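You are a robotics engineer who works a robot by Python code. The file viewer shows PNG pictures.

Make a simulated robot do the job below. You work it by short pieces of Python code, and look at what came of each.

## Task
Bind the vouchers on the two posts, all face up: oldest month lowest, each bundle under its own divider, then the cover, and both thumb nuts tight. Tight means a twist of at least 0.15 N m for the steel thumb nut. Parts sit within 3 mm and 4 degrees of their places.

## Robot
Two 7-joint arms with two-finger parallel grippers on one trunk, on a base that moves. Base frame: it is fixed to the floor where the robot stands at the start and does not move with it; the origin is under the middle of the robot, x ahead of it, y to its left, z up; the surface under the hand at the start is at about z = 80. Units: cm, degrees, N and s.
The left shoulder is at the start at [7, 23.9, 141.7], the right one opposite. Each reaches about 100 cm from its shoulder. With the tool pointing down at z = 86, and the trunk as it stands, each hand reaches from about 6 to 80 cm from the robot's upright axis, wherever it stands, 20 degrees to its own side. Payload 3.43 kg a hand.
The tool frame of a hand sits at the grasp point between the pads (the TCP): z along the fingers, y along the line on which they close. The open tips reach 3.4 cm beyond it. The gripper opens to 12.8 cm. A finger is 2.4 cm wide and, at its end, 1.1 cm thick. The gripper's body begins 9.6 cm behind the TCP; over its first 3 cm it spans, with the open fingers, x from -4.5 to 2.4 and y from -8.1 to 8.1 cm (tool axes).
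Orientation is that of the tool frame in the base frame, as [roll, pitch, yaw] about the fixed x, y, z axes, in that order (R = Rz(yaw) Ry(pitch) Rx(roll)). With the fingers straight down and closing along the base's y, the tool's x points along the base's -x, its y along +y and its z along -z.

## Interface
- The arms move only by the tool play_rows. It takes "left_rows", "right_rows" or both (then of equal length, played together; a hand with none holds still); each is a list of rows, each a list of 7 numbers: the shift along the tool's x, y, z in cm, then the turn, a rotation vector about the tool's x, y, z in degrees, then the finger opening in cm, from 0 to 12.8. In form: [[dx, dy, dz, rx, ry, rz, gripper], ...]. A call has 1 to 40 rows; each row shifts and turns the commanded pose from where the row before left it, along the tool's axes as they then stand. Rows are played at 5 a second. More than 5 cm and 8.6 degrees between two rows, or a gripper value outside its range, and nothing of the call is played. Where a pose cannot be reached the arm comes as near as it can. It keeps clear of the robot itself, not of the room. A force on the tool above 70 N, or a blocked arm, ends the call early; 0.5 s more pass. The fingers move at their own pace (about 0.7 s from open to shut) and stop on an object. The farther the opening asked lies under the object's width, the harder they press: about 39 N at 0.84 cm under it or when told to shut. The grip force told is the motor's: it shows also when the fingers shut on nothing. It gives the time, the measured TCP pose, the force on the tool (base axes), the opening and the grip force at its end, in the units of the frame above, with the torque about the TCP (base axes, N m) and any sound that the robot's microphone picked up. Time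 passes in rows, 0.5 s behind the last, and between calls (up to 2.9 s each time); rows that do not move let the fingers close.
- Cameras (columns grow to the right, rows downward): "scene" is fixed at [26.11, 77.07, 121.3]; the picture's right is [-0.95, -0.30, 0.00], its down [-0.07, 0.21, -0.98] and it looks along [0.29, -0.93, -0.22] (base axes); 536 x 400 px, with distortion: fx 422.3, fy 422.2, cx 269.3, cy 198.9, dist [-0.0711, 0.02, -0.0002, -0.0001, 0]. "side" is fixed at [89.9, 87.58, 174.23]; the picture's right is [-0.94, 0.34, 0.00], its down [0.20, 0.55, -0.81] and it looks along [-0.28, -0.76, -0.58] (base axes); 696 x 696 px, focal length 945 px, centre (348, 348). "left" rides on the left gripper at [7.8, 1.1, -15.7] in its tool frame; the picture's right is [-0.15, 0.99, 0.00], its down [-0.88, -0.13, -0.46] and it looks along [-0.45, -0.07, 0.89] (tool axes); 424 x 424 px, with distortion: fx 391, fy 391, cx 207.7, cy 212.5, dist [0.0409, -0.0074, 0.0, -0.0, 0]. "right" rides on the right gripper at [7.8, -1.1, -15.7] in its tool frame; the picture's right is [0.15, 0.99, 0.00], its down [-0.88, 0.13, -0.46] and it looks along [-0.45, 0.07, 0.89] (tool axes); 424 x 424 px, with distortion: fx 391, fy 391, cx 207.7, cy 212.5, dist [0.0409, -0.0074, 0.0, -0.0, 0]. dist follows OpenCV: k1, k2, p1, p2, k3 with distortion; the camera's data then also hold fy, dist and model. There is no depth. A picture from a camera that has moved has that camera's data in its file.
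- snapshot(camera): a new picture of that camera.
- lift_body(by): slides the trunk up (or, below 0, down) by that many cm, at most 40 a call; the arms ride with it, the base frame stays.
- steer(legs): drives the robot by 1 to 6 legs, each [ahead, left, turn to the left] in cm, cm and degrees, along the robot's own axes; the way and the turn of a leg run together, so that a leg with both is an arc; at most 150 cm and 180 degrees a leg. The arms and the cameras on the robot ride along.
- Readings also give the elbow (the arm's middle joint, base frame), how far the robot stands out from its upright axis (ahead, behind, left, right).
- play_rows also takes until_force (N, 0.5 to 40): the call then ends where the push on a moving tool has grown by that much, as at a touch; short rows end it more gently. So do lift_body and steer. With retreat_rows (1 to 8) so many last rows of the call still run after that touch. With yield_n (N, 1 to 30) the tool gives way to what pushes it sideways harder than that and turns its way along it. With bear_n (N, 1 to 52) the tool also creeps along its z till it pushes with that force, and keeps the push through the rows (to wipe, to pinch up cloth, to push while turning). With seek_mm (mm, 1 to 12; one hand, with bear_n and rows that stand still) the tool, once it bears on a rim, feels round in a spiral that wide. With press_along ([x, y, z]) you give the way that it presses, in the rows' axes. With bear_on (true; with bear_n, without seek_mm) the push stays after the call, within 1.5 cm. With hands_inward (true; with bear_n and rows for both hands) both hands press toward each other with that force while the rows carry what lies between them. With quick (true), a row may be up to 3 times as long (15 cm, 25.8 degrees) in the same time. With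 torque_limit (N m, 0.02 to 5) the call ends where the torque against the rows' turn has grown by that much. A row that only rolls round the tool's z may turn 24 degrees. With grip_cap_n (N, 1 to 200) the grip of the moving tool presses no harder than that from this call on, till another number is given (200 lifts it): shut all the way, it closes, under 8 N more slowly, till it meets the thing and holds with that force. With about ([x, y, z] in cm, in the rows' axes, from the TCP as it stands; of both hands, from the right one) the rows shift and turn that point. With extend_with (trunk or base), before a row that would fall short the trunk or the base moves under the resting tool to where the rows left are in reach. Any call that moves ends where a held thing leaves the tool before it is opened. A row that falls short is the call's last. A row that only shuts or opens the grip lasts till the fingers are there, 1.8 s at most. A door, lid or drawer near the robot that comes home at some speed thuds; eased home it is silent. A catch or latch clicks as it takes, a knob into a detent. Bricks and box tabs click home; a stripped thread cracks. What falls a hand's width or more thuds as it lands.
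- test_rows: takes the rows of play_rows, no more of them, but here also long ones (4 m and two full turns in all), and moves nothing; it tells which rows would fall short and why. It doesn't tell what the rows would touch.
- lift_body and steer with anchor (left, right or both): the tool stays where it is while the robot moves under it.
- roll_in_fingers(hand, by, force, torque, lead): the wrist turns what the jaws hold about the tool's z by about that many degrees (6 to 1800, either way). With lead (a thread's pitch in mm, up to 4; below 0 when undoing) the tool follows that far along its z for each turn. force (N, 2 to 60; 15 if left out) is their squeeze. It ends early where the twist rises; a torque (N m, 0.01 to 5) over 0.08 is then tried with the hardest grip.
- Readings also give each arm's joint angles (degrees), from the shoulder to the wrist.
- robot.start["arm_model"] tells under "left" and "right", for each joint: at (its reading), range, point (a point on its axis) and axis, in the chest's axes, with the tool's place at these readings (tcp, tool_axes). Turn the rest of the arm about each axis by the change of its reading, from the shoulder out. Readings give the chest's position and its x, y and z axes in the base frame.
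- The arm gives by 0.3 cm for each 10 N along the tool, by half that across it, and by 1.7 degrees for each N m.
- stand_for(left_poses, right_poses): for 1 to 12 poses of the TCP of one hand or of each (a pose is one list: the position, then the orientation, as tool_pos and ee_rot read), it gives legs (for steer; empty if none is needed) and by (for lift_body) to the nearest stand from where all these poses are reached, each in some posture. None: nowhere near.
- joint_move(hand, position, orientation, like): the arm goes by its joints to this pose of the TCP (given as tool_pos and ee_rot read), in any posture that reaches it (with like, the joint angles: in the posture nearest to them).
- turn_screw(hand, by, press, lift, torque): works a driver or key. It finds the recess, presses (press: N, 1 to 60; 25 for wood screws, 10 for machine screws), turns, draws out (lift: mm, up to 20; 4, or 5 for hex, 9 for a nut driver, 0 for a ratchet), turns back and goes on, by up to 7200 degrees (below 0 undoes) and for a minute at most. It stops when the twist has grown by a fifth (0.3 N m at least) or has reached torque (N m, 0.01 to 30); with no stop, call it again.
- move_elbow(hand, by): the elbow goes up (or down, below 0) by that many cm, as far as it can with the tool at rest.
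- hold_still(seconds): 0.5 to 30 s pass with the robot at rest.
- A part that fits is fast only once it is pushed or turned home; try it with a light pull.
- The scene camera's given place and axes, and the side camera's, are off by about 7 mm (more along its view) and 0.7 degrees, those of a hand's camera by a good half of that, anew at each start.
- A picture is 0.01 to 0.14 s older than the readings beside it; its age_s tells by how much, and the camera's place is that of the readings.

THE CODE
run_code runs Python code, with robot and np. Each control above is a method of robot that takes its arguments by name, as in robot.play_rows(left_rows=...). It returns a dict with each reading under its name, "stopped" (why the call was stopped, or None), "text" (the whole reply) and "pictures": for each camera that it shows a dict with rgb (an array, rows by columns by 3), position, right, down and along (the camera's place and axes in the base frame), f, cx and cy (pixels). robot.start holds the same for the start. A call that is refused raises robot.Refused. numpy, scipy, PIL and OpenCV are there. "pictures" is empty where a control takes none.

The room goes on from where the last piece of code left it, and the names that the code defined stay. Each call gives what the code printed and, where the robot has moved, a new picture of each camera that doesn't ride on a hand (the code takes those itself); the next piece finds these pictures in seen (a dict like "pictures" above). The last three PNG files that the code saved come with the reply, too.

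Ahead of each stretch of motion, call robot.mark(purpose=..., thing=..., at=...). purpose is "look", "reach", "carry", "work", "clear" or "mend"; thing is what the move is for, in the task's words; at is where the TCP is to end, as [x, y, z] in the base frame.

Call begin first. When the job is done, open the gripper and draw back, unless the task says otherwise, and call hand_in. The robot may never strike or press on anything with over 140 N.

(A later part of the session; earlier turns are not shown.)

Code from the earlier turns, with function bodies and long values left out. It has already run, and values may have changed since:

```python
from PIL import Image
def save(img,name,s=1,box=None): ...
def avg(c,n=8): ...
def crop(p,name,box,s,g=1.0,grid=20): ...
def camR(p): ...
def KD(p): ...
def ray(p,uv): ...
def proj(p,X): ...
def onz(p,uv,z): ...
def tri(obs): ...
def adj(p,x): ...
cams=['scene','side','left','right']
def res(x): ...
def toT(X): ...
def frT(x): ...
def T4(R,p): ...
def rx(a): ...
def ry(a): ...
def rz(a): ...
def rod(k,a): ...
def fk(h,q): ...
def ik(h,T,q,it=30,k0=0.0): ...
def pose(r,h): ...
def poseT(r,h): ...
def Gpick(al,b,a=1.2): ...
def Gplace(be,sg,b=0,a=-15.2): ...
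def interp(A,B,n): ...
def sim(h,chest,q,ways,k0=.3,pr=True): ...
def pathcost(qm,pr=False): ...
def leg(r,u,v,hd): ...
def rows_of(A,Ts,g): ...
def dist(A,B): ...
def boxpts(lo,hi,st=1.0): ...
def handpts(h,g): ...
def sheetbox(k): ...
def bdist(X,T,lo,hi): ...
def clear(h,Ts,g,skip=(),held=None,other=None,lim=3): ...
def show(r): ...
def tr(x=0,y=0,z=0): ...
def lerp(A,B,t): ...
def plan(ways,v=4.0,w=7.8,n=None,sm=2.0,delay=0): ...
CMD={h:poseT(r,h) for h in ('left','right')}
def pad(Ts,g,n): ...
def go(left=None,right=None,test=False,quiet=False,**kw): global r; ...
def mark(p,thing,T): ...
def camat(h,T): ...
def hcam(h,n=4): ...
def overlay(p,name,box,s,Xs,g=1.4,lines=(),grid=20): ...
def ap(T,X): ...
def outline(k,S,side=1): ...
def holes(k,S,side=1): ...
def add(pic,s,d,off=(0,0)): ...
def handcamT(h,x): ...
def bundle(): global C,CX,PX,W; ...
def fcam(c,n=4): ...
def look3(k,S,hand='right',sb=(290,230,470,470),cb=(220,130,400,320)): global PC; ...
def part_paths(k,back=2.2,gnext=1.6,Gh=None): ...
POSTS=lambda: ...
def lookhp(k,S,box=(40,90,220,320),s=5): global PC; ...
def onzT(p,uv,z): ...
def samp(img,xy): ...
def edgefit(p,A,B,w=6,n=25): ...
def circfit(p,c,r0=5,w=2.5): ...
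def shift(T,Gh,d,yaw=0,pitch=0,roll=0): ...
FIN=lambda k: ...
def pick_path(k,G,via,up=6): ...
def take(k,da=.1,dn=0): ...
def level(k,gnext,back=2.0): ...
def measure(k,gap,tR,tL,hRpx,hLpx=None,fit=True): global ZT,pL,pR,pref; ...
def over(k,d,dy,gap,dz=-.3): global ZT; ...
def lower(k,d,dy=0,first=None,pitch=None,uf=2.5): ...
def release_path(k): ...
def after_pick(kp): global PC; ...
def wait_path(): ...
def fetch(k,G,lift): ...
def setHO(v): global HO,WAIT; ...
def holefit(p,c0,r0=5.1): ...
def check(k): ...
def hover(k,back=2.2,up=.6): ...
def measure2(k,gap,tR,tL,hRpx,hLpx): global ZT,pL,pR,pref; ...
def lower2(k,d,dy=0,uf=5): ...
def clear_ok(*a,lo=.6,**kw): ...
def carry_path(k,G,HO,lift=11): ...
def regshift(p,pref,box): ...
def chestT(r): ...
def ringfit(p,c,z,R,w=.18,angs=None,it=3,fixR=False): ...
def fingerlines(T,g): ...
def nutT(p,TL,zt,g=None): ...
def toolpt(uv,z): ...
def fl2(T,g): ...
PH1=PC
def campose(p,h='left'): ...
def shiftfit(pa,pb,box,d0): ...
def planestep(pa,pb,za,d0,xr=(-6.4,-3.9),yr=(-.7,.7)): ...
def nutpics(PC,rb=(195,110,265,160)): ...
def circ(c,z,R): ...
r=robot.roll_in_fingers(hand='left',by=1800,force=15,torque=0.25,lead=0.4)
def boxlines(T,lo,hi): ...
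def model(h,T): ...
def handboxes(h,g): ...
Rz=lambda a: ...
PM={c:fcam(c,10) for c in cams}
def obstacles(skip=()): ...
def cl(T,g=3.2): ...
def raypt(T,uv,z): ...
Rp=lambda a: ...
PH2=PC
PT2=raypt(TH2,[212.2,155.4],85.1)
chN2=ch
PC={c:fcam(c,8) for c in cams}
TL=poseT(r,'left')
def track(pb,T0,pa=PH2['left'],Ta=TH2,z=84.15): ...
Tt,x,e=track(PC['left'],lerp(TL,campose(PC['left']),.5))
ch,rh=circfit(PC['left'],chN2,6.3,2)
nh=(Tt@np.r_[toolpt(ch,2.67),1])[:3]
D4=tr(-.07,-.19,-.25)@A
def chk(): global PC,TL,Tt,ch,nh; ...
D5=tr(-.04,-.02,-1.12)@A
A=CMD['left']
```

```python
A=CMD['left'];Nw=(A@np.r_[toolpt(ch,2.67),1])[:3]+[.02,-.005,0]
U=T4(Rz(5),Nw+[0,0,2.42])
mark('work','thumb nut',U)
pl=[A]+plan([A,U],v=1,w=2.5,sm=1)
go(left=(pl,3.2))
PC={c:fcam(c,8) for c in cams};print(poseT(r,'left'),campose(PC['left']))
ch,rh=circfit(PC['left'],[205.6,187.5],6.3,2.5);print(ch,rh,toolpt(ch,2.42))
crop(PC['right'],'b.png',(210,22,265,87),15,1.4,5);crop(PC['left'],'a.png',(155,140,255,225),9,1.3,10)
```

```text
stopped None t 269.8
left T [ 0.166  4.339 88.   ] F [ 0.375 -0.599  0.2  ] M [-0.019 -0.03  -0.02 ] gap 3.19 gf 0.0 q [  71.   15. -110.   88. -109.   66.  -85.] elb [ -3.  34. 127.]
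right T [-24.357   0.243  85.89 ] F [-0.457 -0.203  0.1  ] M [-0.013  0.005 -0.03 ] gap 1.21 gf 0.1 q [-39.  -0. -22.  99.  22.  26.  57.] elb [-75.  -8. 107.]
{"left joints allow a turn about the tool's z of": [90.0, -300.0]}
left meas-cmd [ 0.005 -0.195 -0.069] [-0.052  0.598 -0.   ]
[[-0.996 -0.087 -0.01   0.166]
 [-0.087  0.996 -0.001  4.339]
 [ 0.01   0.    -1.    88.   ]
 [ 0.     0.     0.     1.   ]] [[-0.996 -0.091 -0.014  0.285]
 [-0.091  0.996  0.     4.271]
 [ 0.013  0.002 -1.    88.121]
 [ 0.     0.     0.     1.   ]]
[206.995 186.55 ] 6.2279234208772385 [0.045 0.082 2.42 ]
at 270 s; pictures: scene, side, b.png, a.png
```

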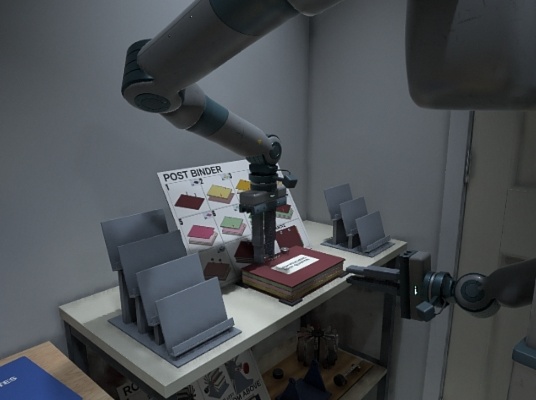

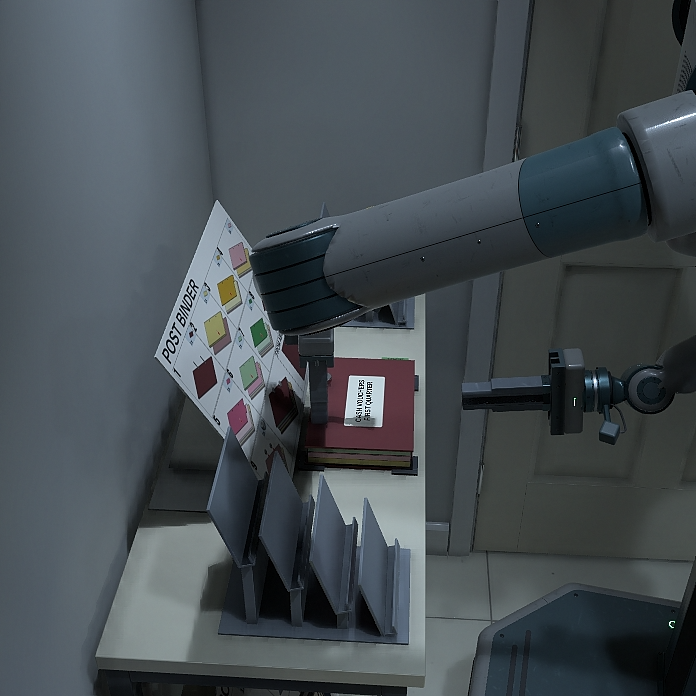

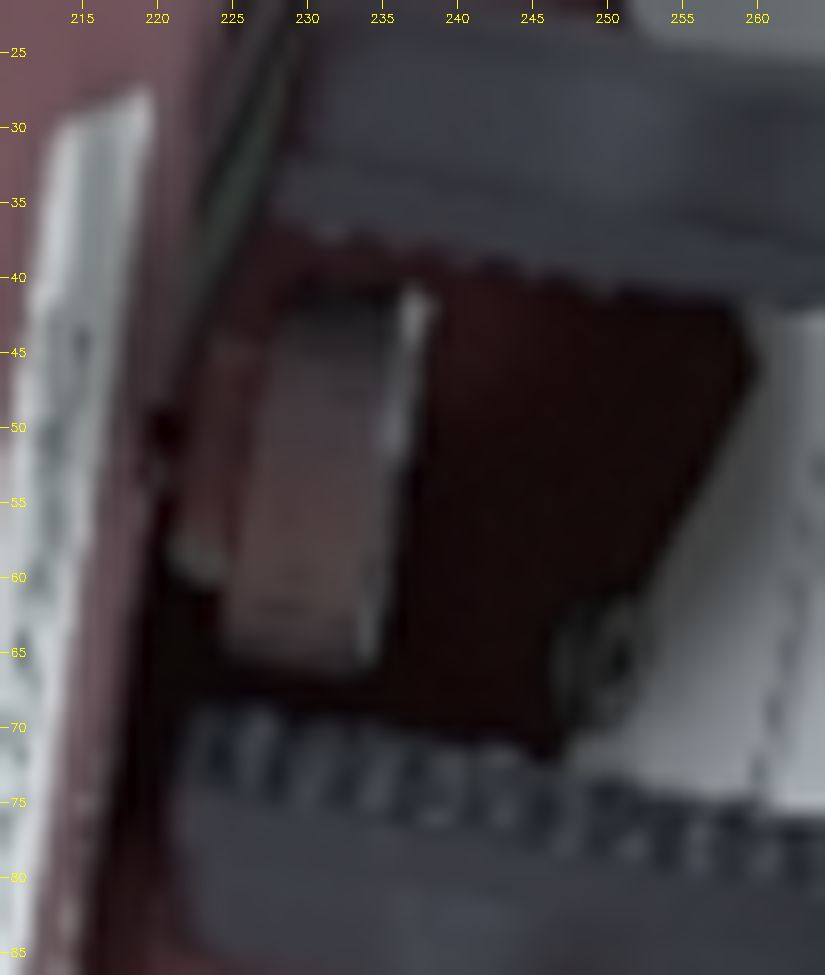

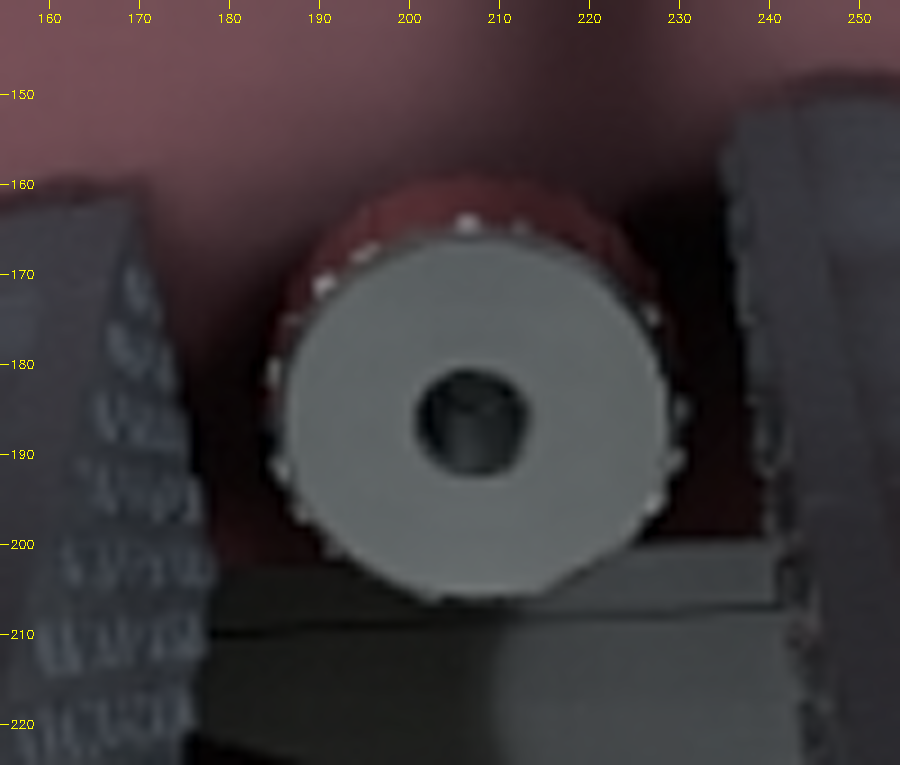

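```python
A=CMD['left'];c_=(A@np.array([0,0,2.8,1]))[:3]
B=tr(*c_)@T4(ry(-.65)[:3,:3],[0,0,0])@tr(*-c_)@A@tr(.035,.07,0)
go(left=([B],3.2),quiet=True)
p=fcam('left',4);ch,rh=circfit(p,[205.6,187],6.3,2.5);print(ch,rh,toolpt(ch,2.42))
if np.linalg.norm(toolpt(ch,2.42)[:2])<.13:
    mark('work','thumb nut',tr(0,0,-.25)@B)
    r=robot.roll_in_fingers(hand='left',by=1800,force=15,torque=0.25,lead=0.8)
    show(r);CMD['left']=poseT(r,'left');print(CMD['left']);print(r['text'][-200:])
PC={c:fcam(c,8) for c in cams}
crop(PC['right'],'b.png',(190,15,265,155),8,1.5,10);crop(PC['left'],'a.png',(140,120,270,240),7,1.3,10)
```

```text
[206.239 186.651] 6.236591483918848 [0.045 0.045 2.42 ]
stopped the twist at the wrist rose to the torque asked for t 349.4
left T [ 0.142  4.296 87.91 ] F [0.812 0.141 0.5  ] M [-0.025  0.033 -0.03 ] gap 3.41 gf 0.1 q [  55.   17.  -86.   88. -124.   83.   27.] elb [ -7.  37. 118.]
right T [-24.362   0.23   85.89 ] F [ 0.618 -1.148  0.8  ] M [-0.036  0.006  0.01 ] gap 1.21 gf 0.0 q [-39.  -0. -22.  99.  22.  26.  57.] elb [-75.  -8. 107.]
{'left_mean force': [0.33, 0.62, 0.24], 'right_mean force': [0.2, -0.47, 0.09], 'fingers rolled': 1484.0, 'strokes': 11}
[[ 0.574 -0.819  0.011  0.142]
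 [-0.819 -0.574  0.003  4.296]
 [ 0.003 -0.01  -1.    87.91 ]
 [ 0.     0.     0.     1.   ]]
5, 12.61, 141.86]
chest axes: [[0.8321, -0.5546, -0.0019], [0.5546, 0.8321, 0.0], [0.0016, -0.001, 1.0]]
fingers rolled: 1484.0
strokes: 11
stopped: the twist at the wrist rose to the torque asked for
at 349 s; pictures: scene, side, b.png, a.png
```

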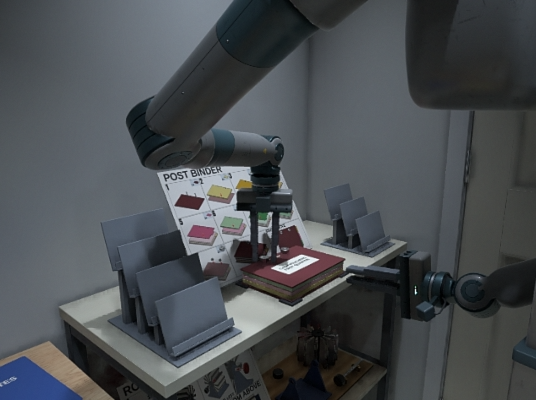

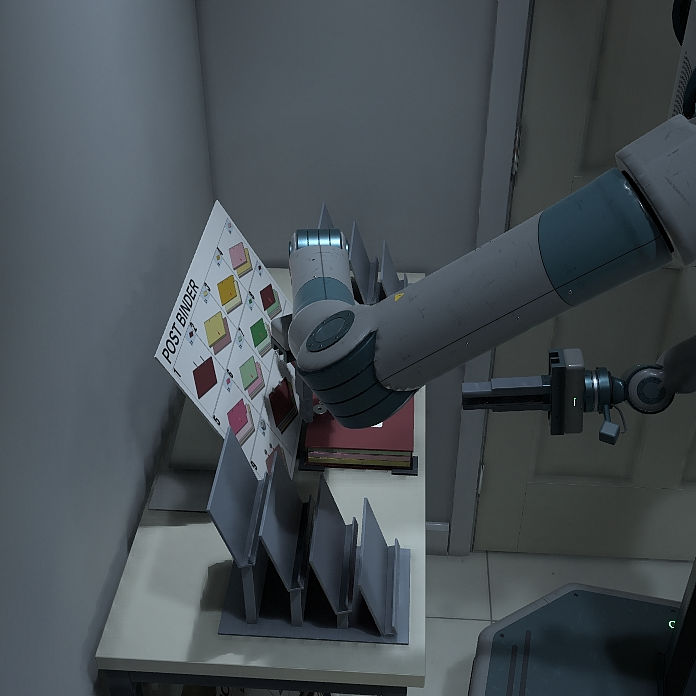

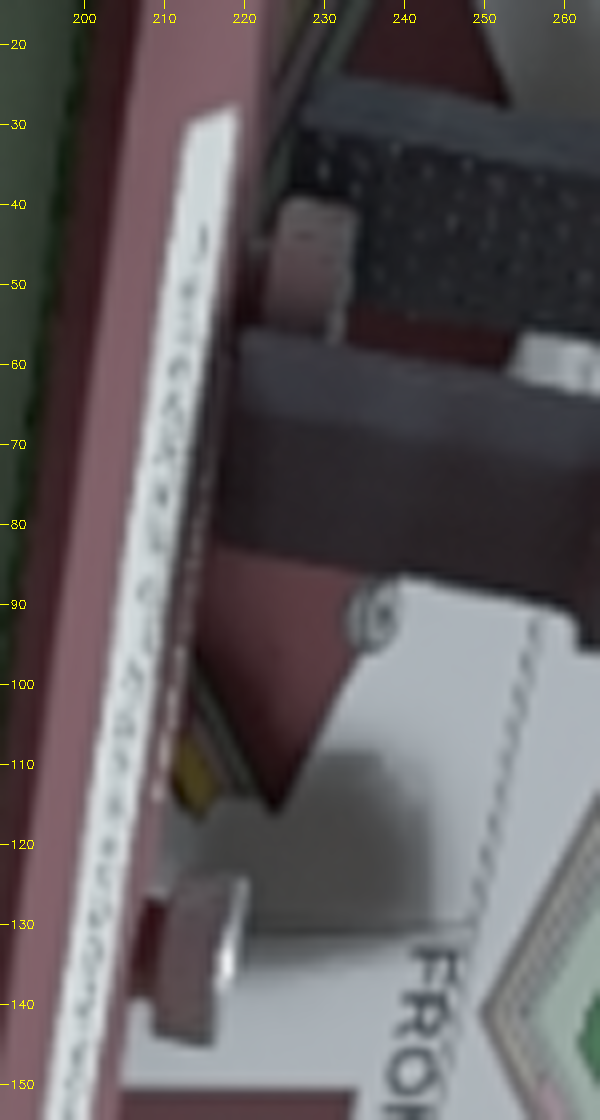

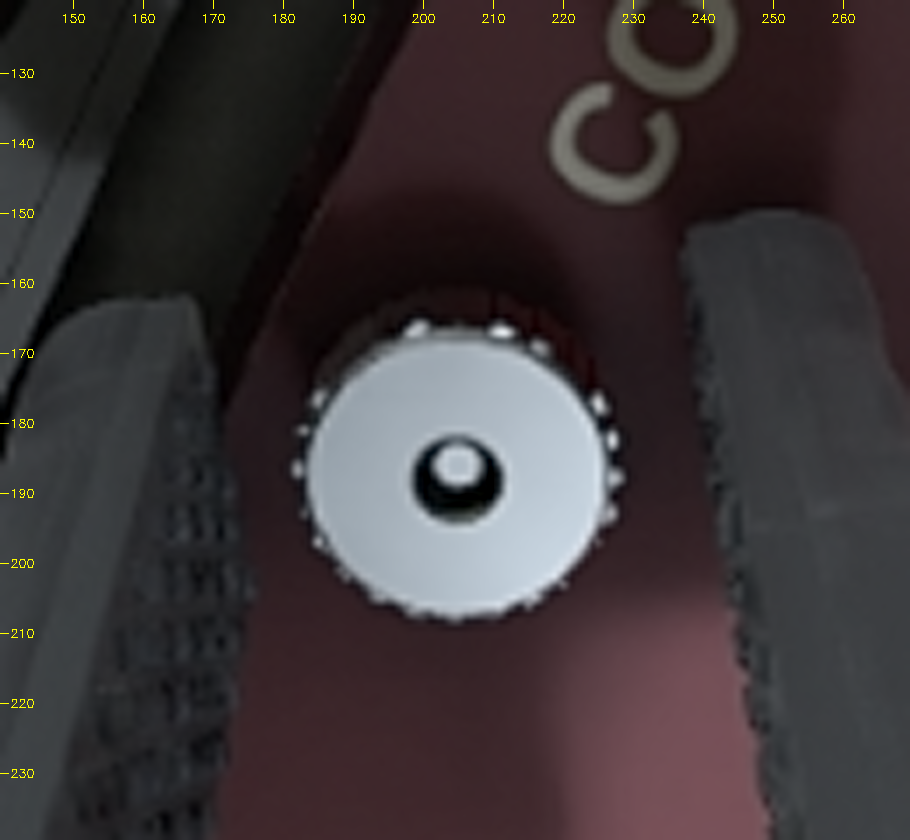

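```python
PF={c:fcam(c,10) for c in cams}
for nm,pa in (('after nut 1',PM['right']),('hover 2',PH2['right']),('before nuts',PH1['right'])):
    print(nm,'nut1',shiftfit(pa,PF['right'],(211,121,223,149),[0,0])[:2],'cover edge',shiftfit(pa,PF['right'],(204,70,219,118),[0,0])[:2],'base board',shiftfit(pa,PF['right'],(125,60,147,130),[0,0])[:2],'card',shiftfit(pa,PF['right'],(228,120,250,165),[0,0])[:2])
a=crop(PM['right'],'b.png',(195,115,230,155),18,1.4,5);b=crop(PF['right'],'b.png',(195,115,230,155),18,1.4,5);Image.fromarray(np.hstack([a,b])).save('b.png')
crop(PF['left'],'a.png',(0,0,424,424),2.2,1.4,50)
a=crop(PH2['side'],'c.png',(290,435,430,480),9,1.4,10);b=crop(PF['side'],'c.png',(290,435,430,480),9,1.4,10);c=crop(PH1['side'],'c.png',(290,435,430,480),9,1.4,10);Image.fromarray(np.vstack([c,a,b])).save('c.png')
```

```text
after nut 1 nut1 [-0.176 -0.305] cover edge [-0.064 -0.322] base board [0.056 0.632] card [ 0. -0.]
hover 2 nut1 [-0.174  0.053] cover edge [-0.178 -0.071] base board [-0.002  0.728] card [ 0. -0.]
before nuts nut1 [0.207 0.979] cover edge [-0.357 -0.216] base board [-0.006 -0.072] card [0. 0.]
at 349 s; pictures: b.png, a.png, c.png
```

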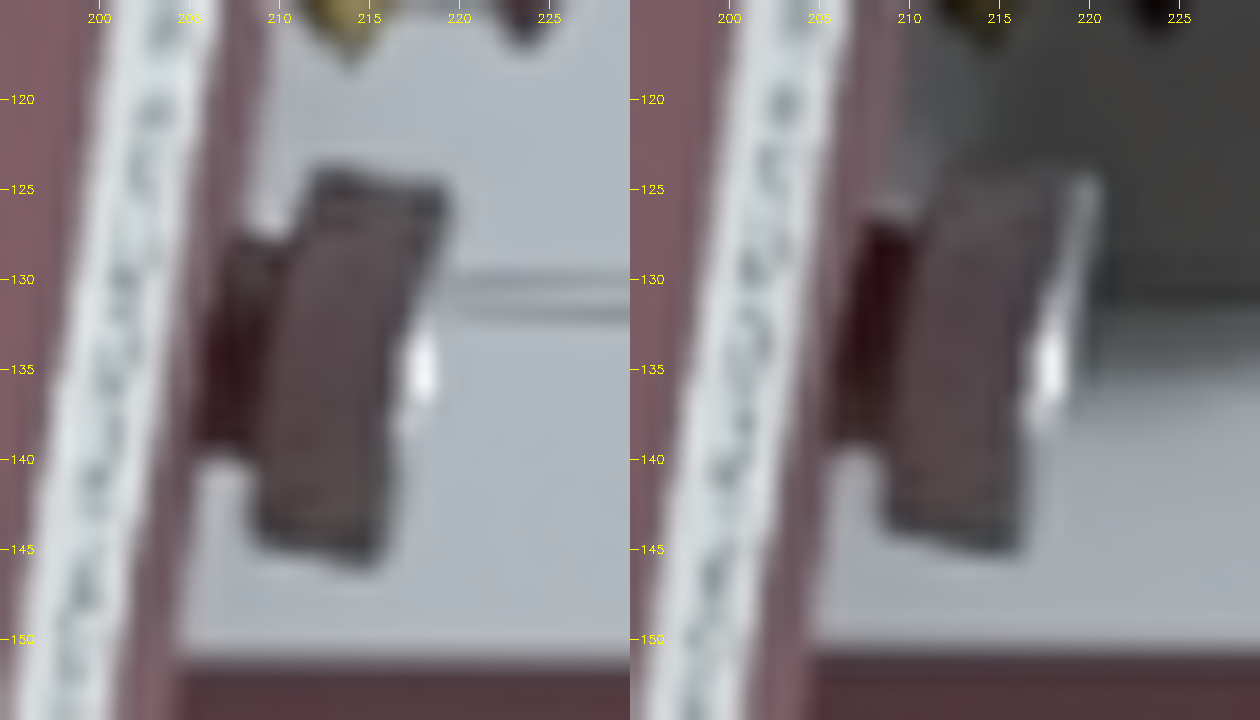

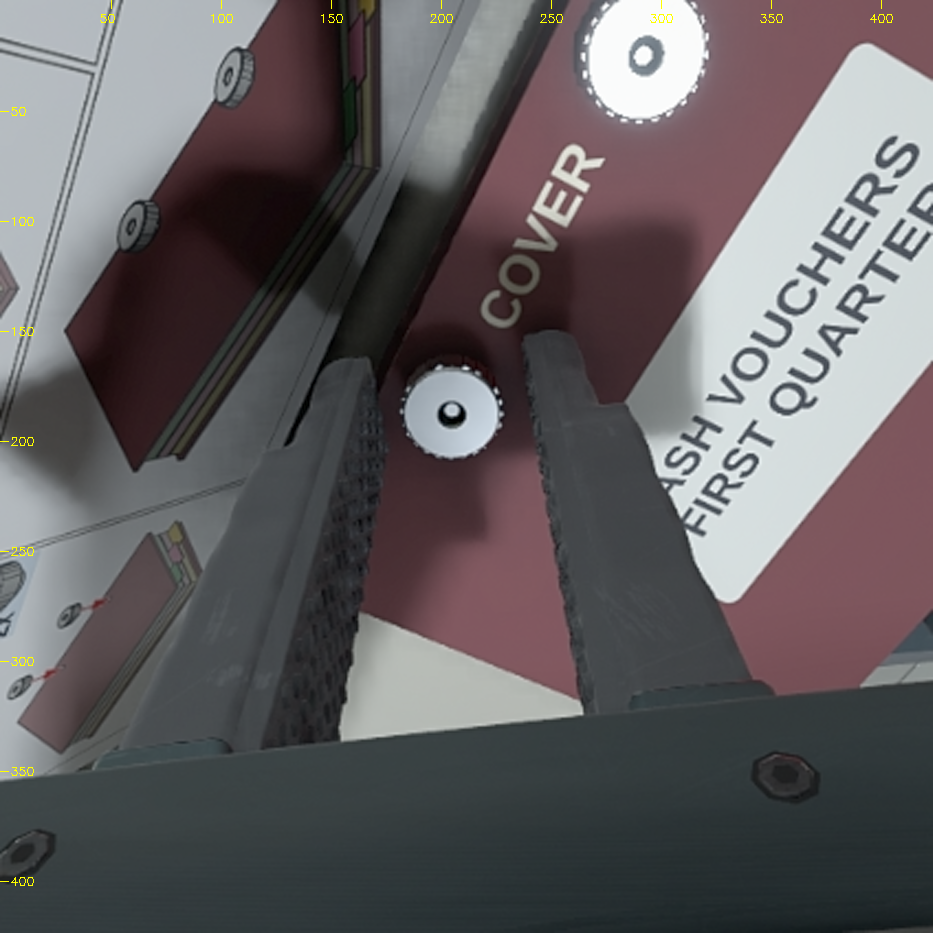

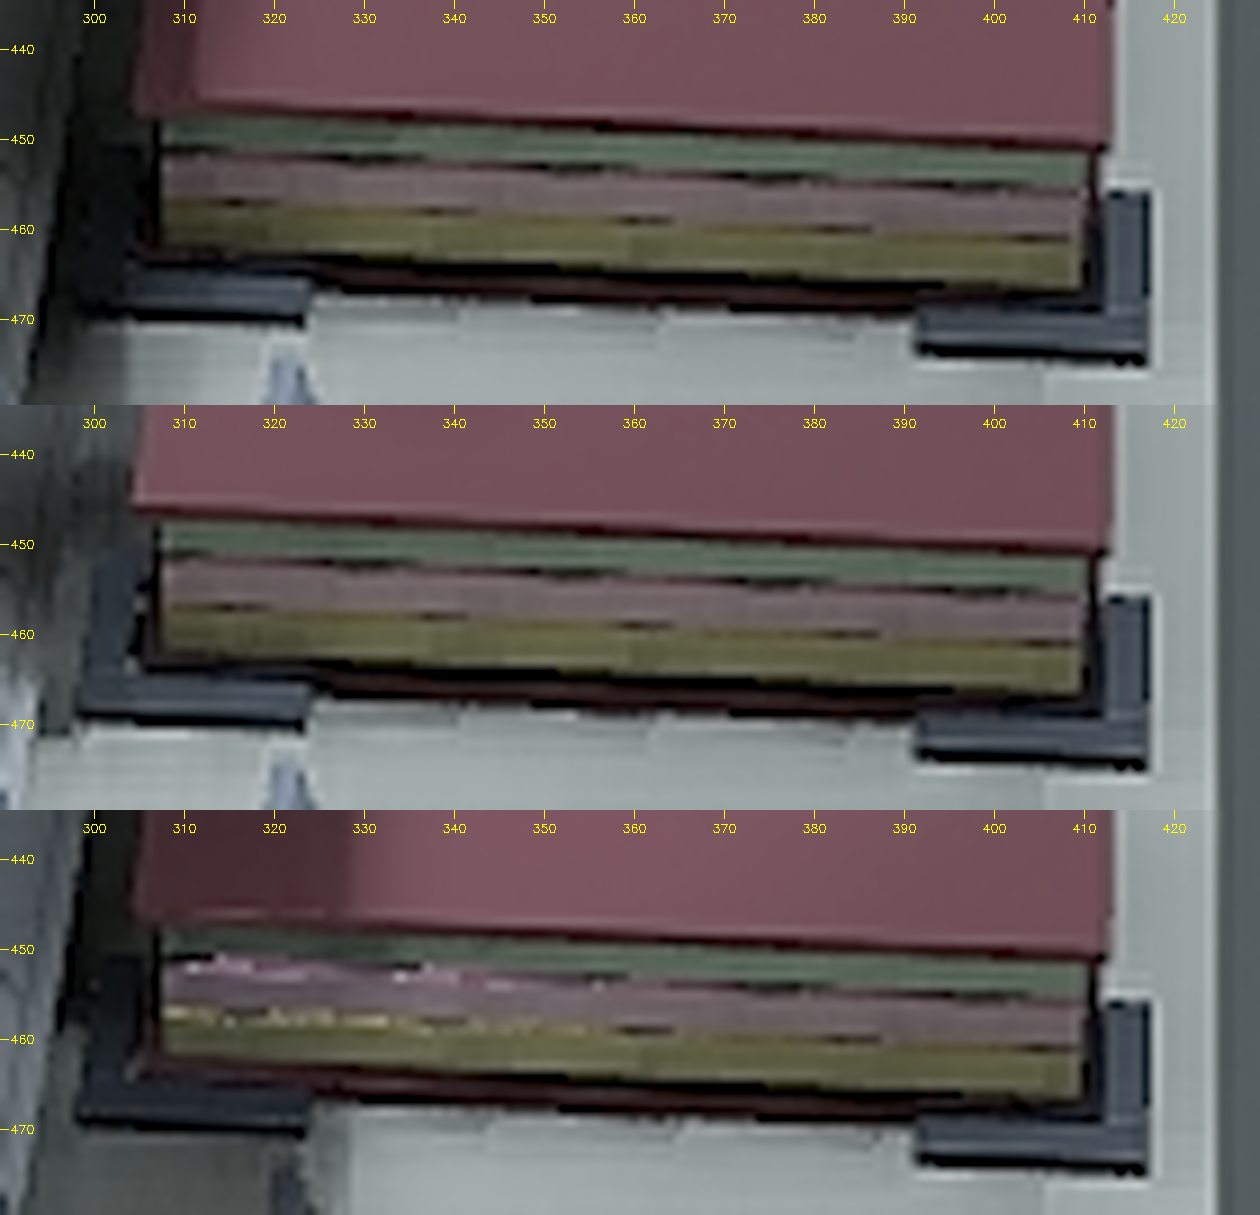

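```python
A=CMD['left'];E=tr(-15,6,17)@A
pl=plan([A,tr(0,0,4.5)@A,E],v=[2.5,3.5],sm=2)
n=len(pl);gl=np.linspace(3.7,8,n)
AR=CMD['right'];ER=tr(-5,-4,3)@AR;prr=plan([AR,ER],v=2,sm=2,n=n);gr=np.linspace(1.7,8,len(prr))
clear('left',pl[1:],gl[1:],other=(prr,8),lim=4);clear('right',prr,gr,lim=4)
mark('clear','thumb nut',E)
go(left=(pl,gl),right=(prr,gr))
PE={c:fcam(c,8) for c in cams}
crop(PE['scene'],'a.png',(225,220,375,320),8,1.4)
crop(PE['side'],'b.png',(280,340,440,485),7,1.3)
im=crop(PE['right'],'c.png',(60,0,260,220),5,1.4,0);Image.fromarray(np.rot90(im)).save('c.png')
```

```text
left clearance {('tip', 'card'): (3.1, 0), ('tip', 'posts'): (1.9, 0)}
right clearance {}
stopped None t 352.8
left T [-14.915  10.333 104.58 ] F [0.569 0.69  0.3  ] M [-0.013  0.005  0.03 ] gap 7.99 gf 0.0 q [  64.   25.  -87.  131. -114.  100.   59.] elb [ -5.  42. 124.]
right T [-29.272  -3.696  88.88 ] F [-0.325 -0.253 -0.7  ] M [0.018 0.008 0.   ] gap 7.99 gf 0.1 q [-46.   6. -21. 107.  23.  26.  58.] elb [-80. -12. 110.]
{"left joints allow a turn about the tool's z of": [260.0, -120.0], "right joints allow a turn about the tool's z of": [150.0, -110.0]}
left meas-cmd [-0.057  0.037 -0.33 ] [-0. -0.  0.]
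right meas-cmd [0.04  0.001 0.055] [0.1   0.7   0.001]
at 353 s; pictures: scene, side, a.png, b.png, c.png
```

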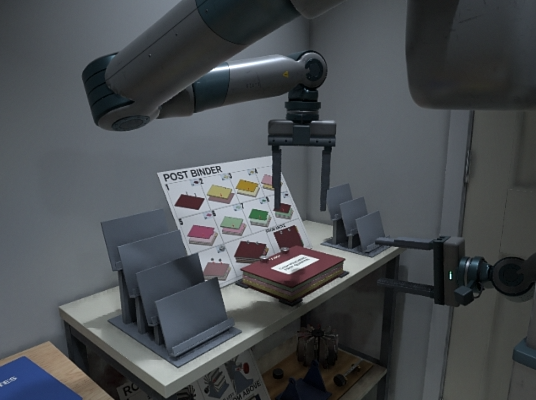

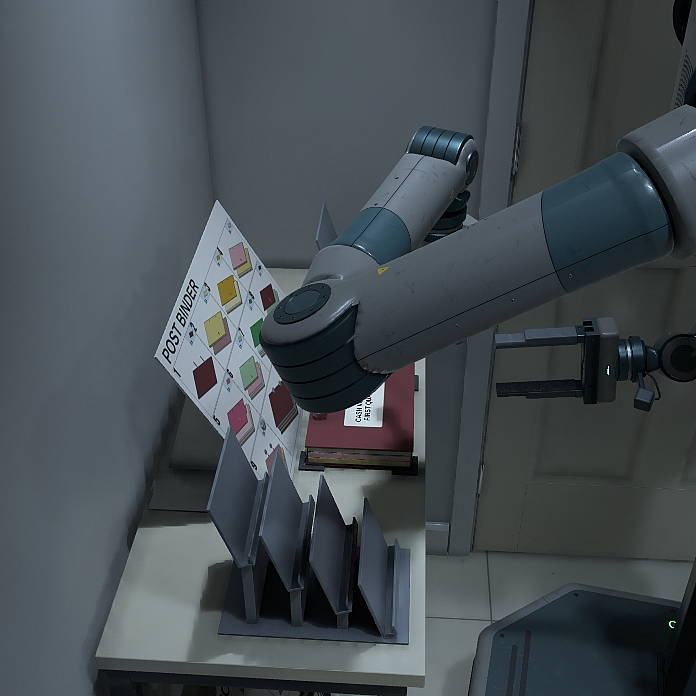

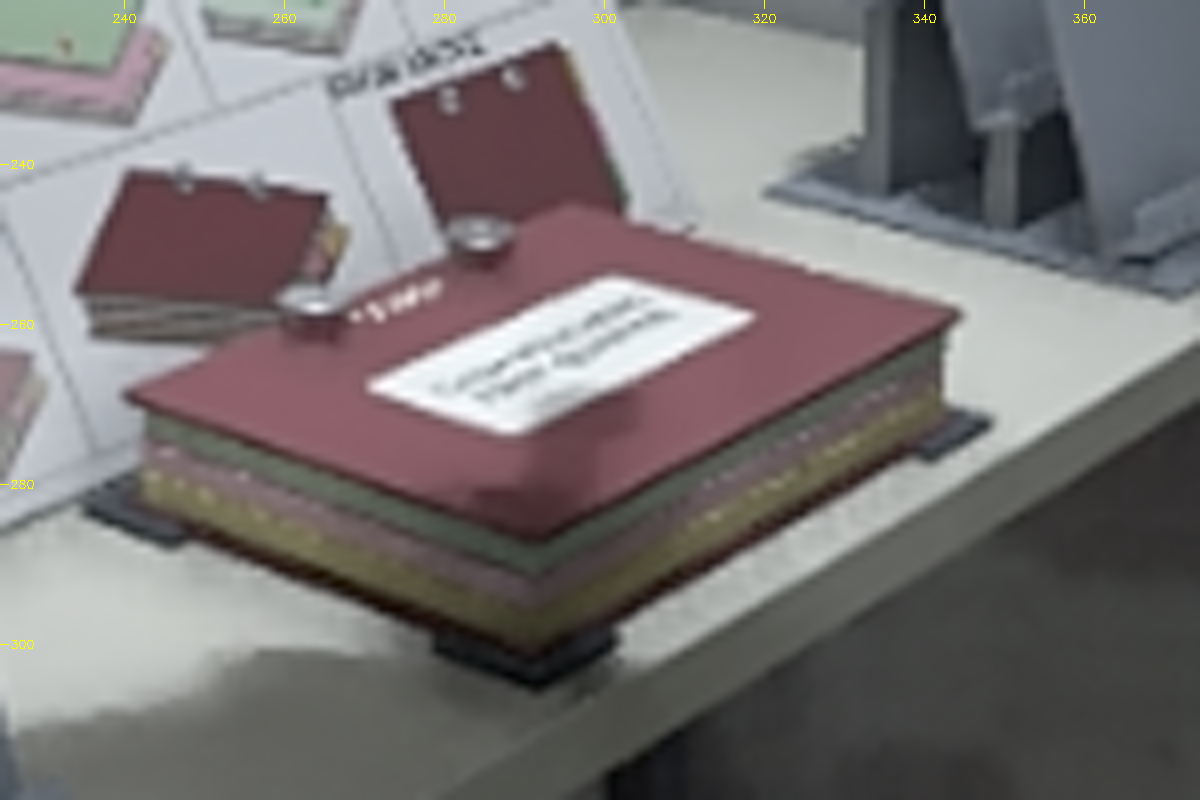

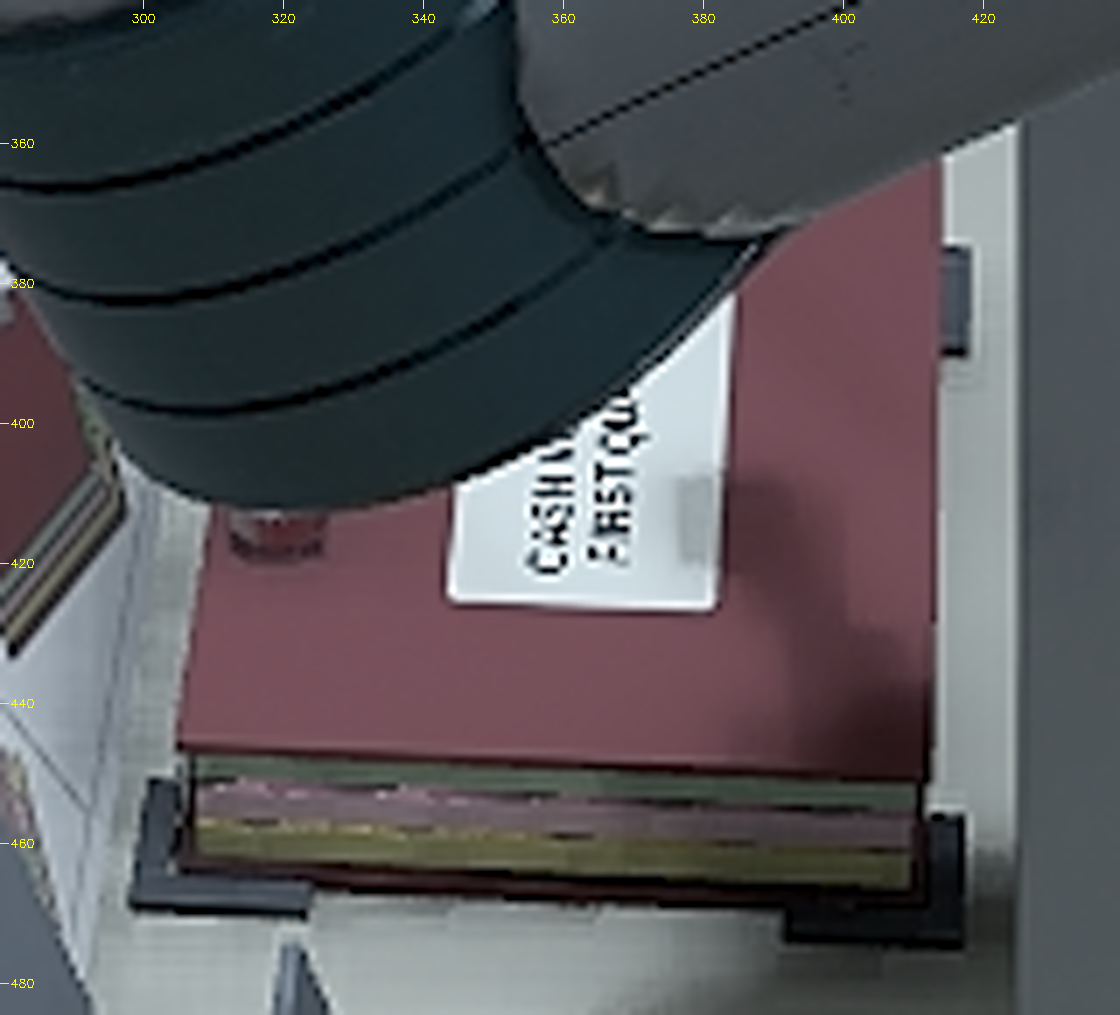

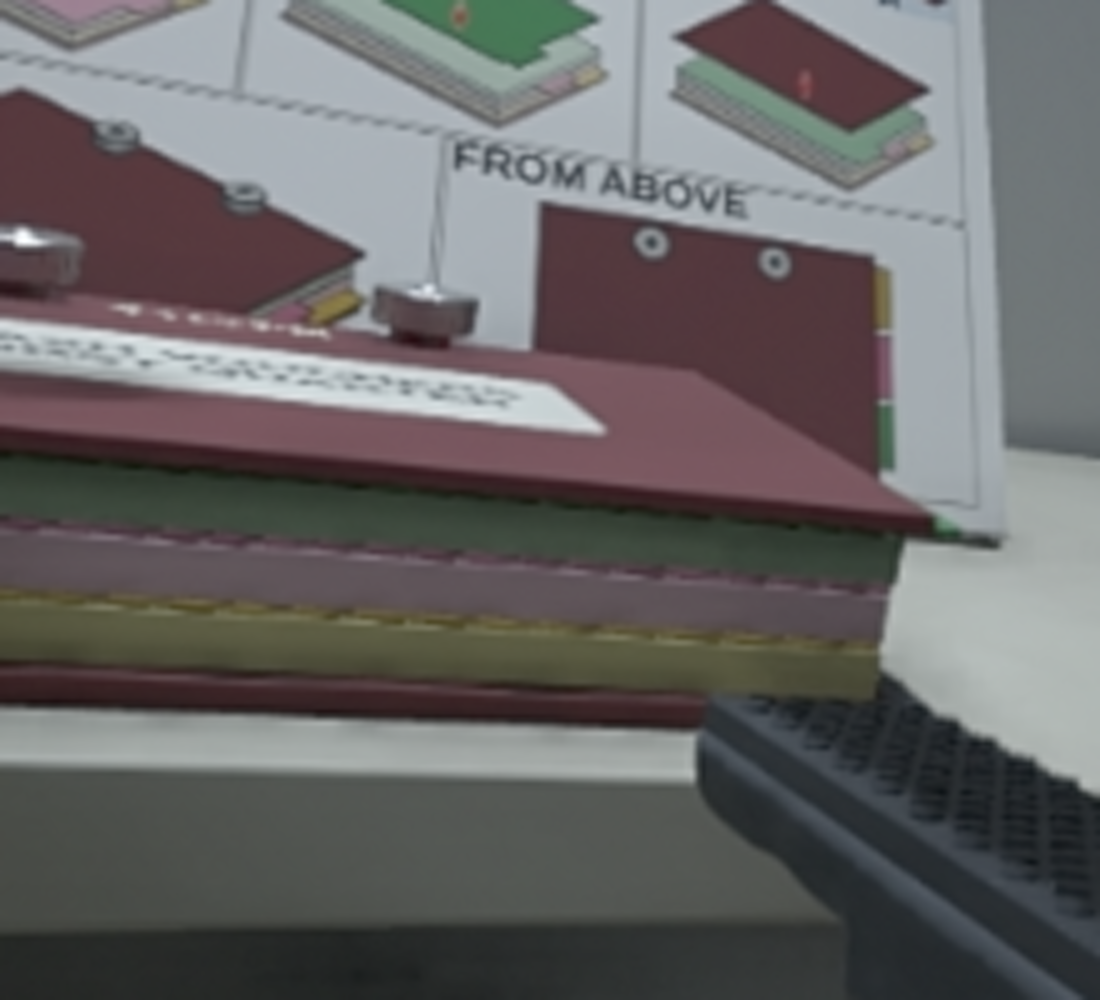

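Request:
hand_in()

```text
Handed in.
```

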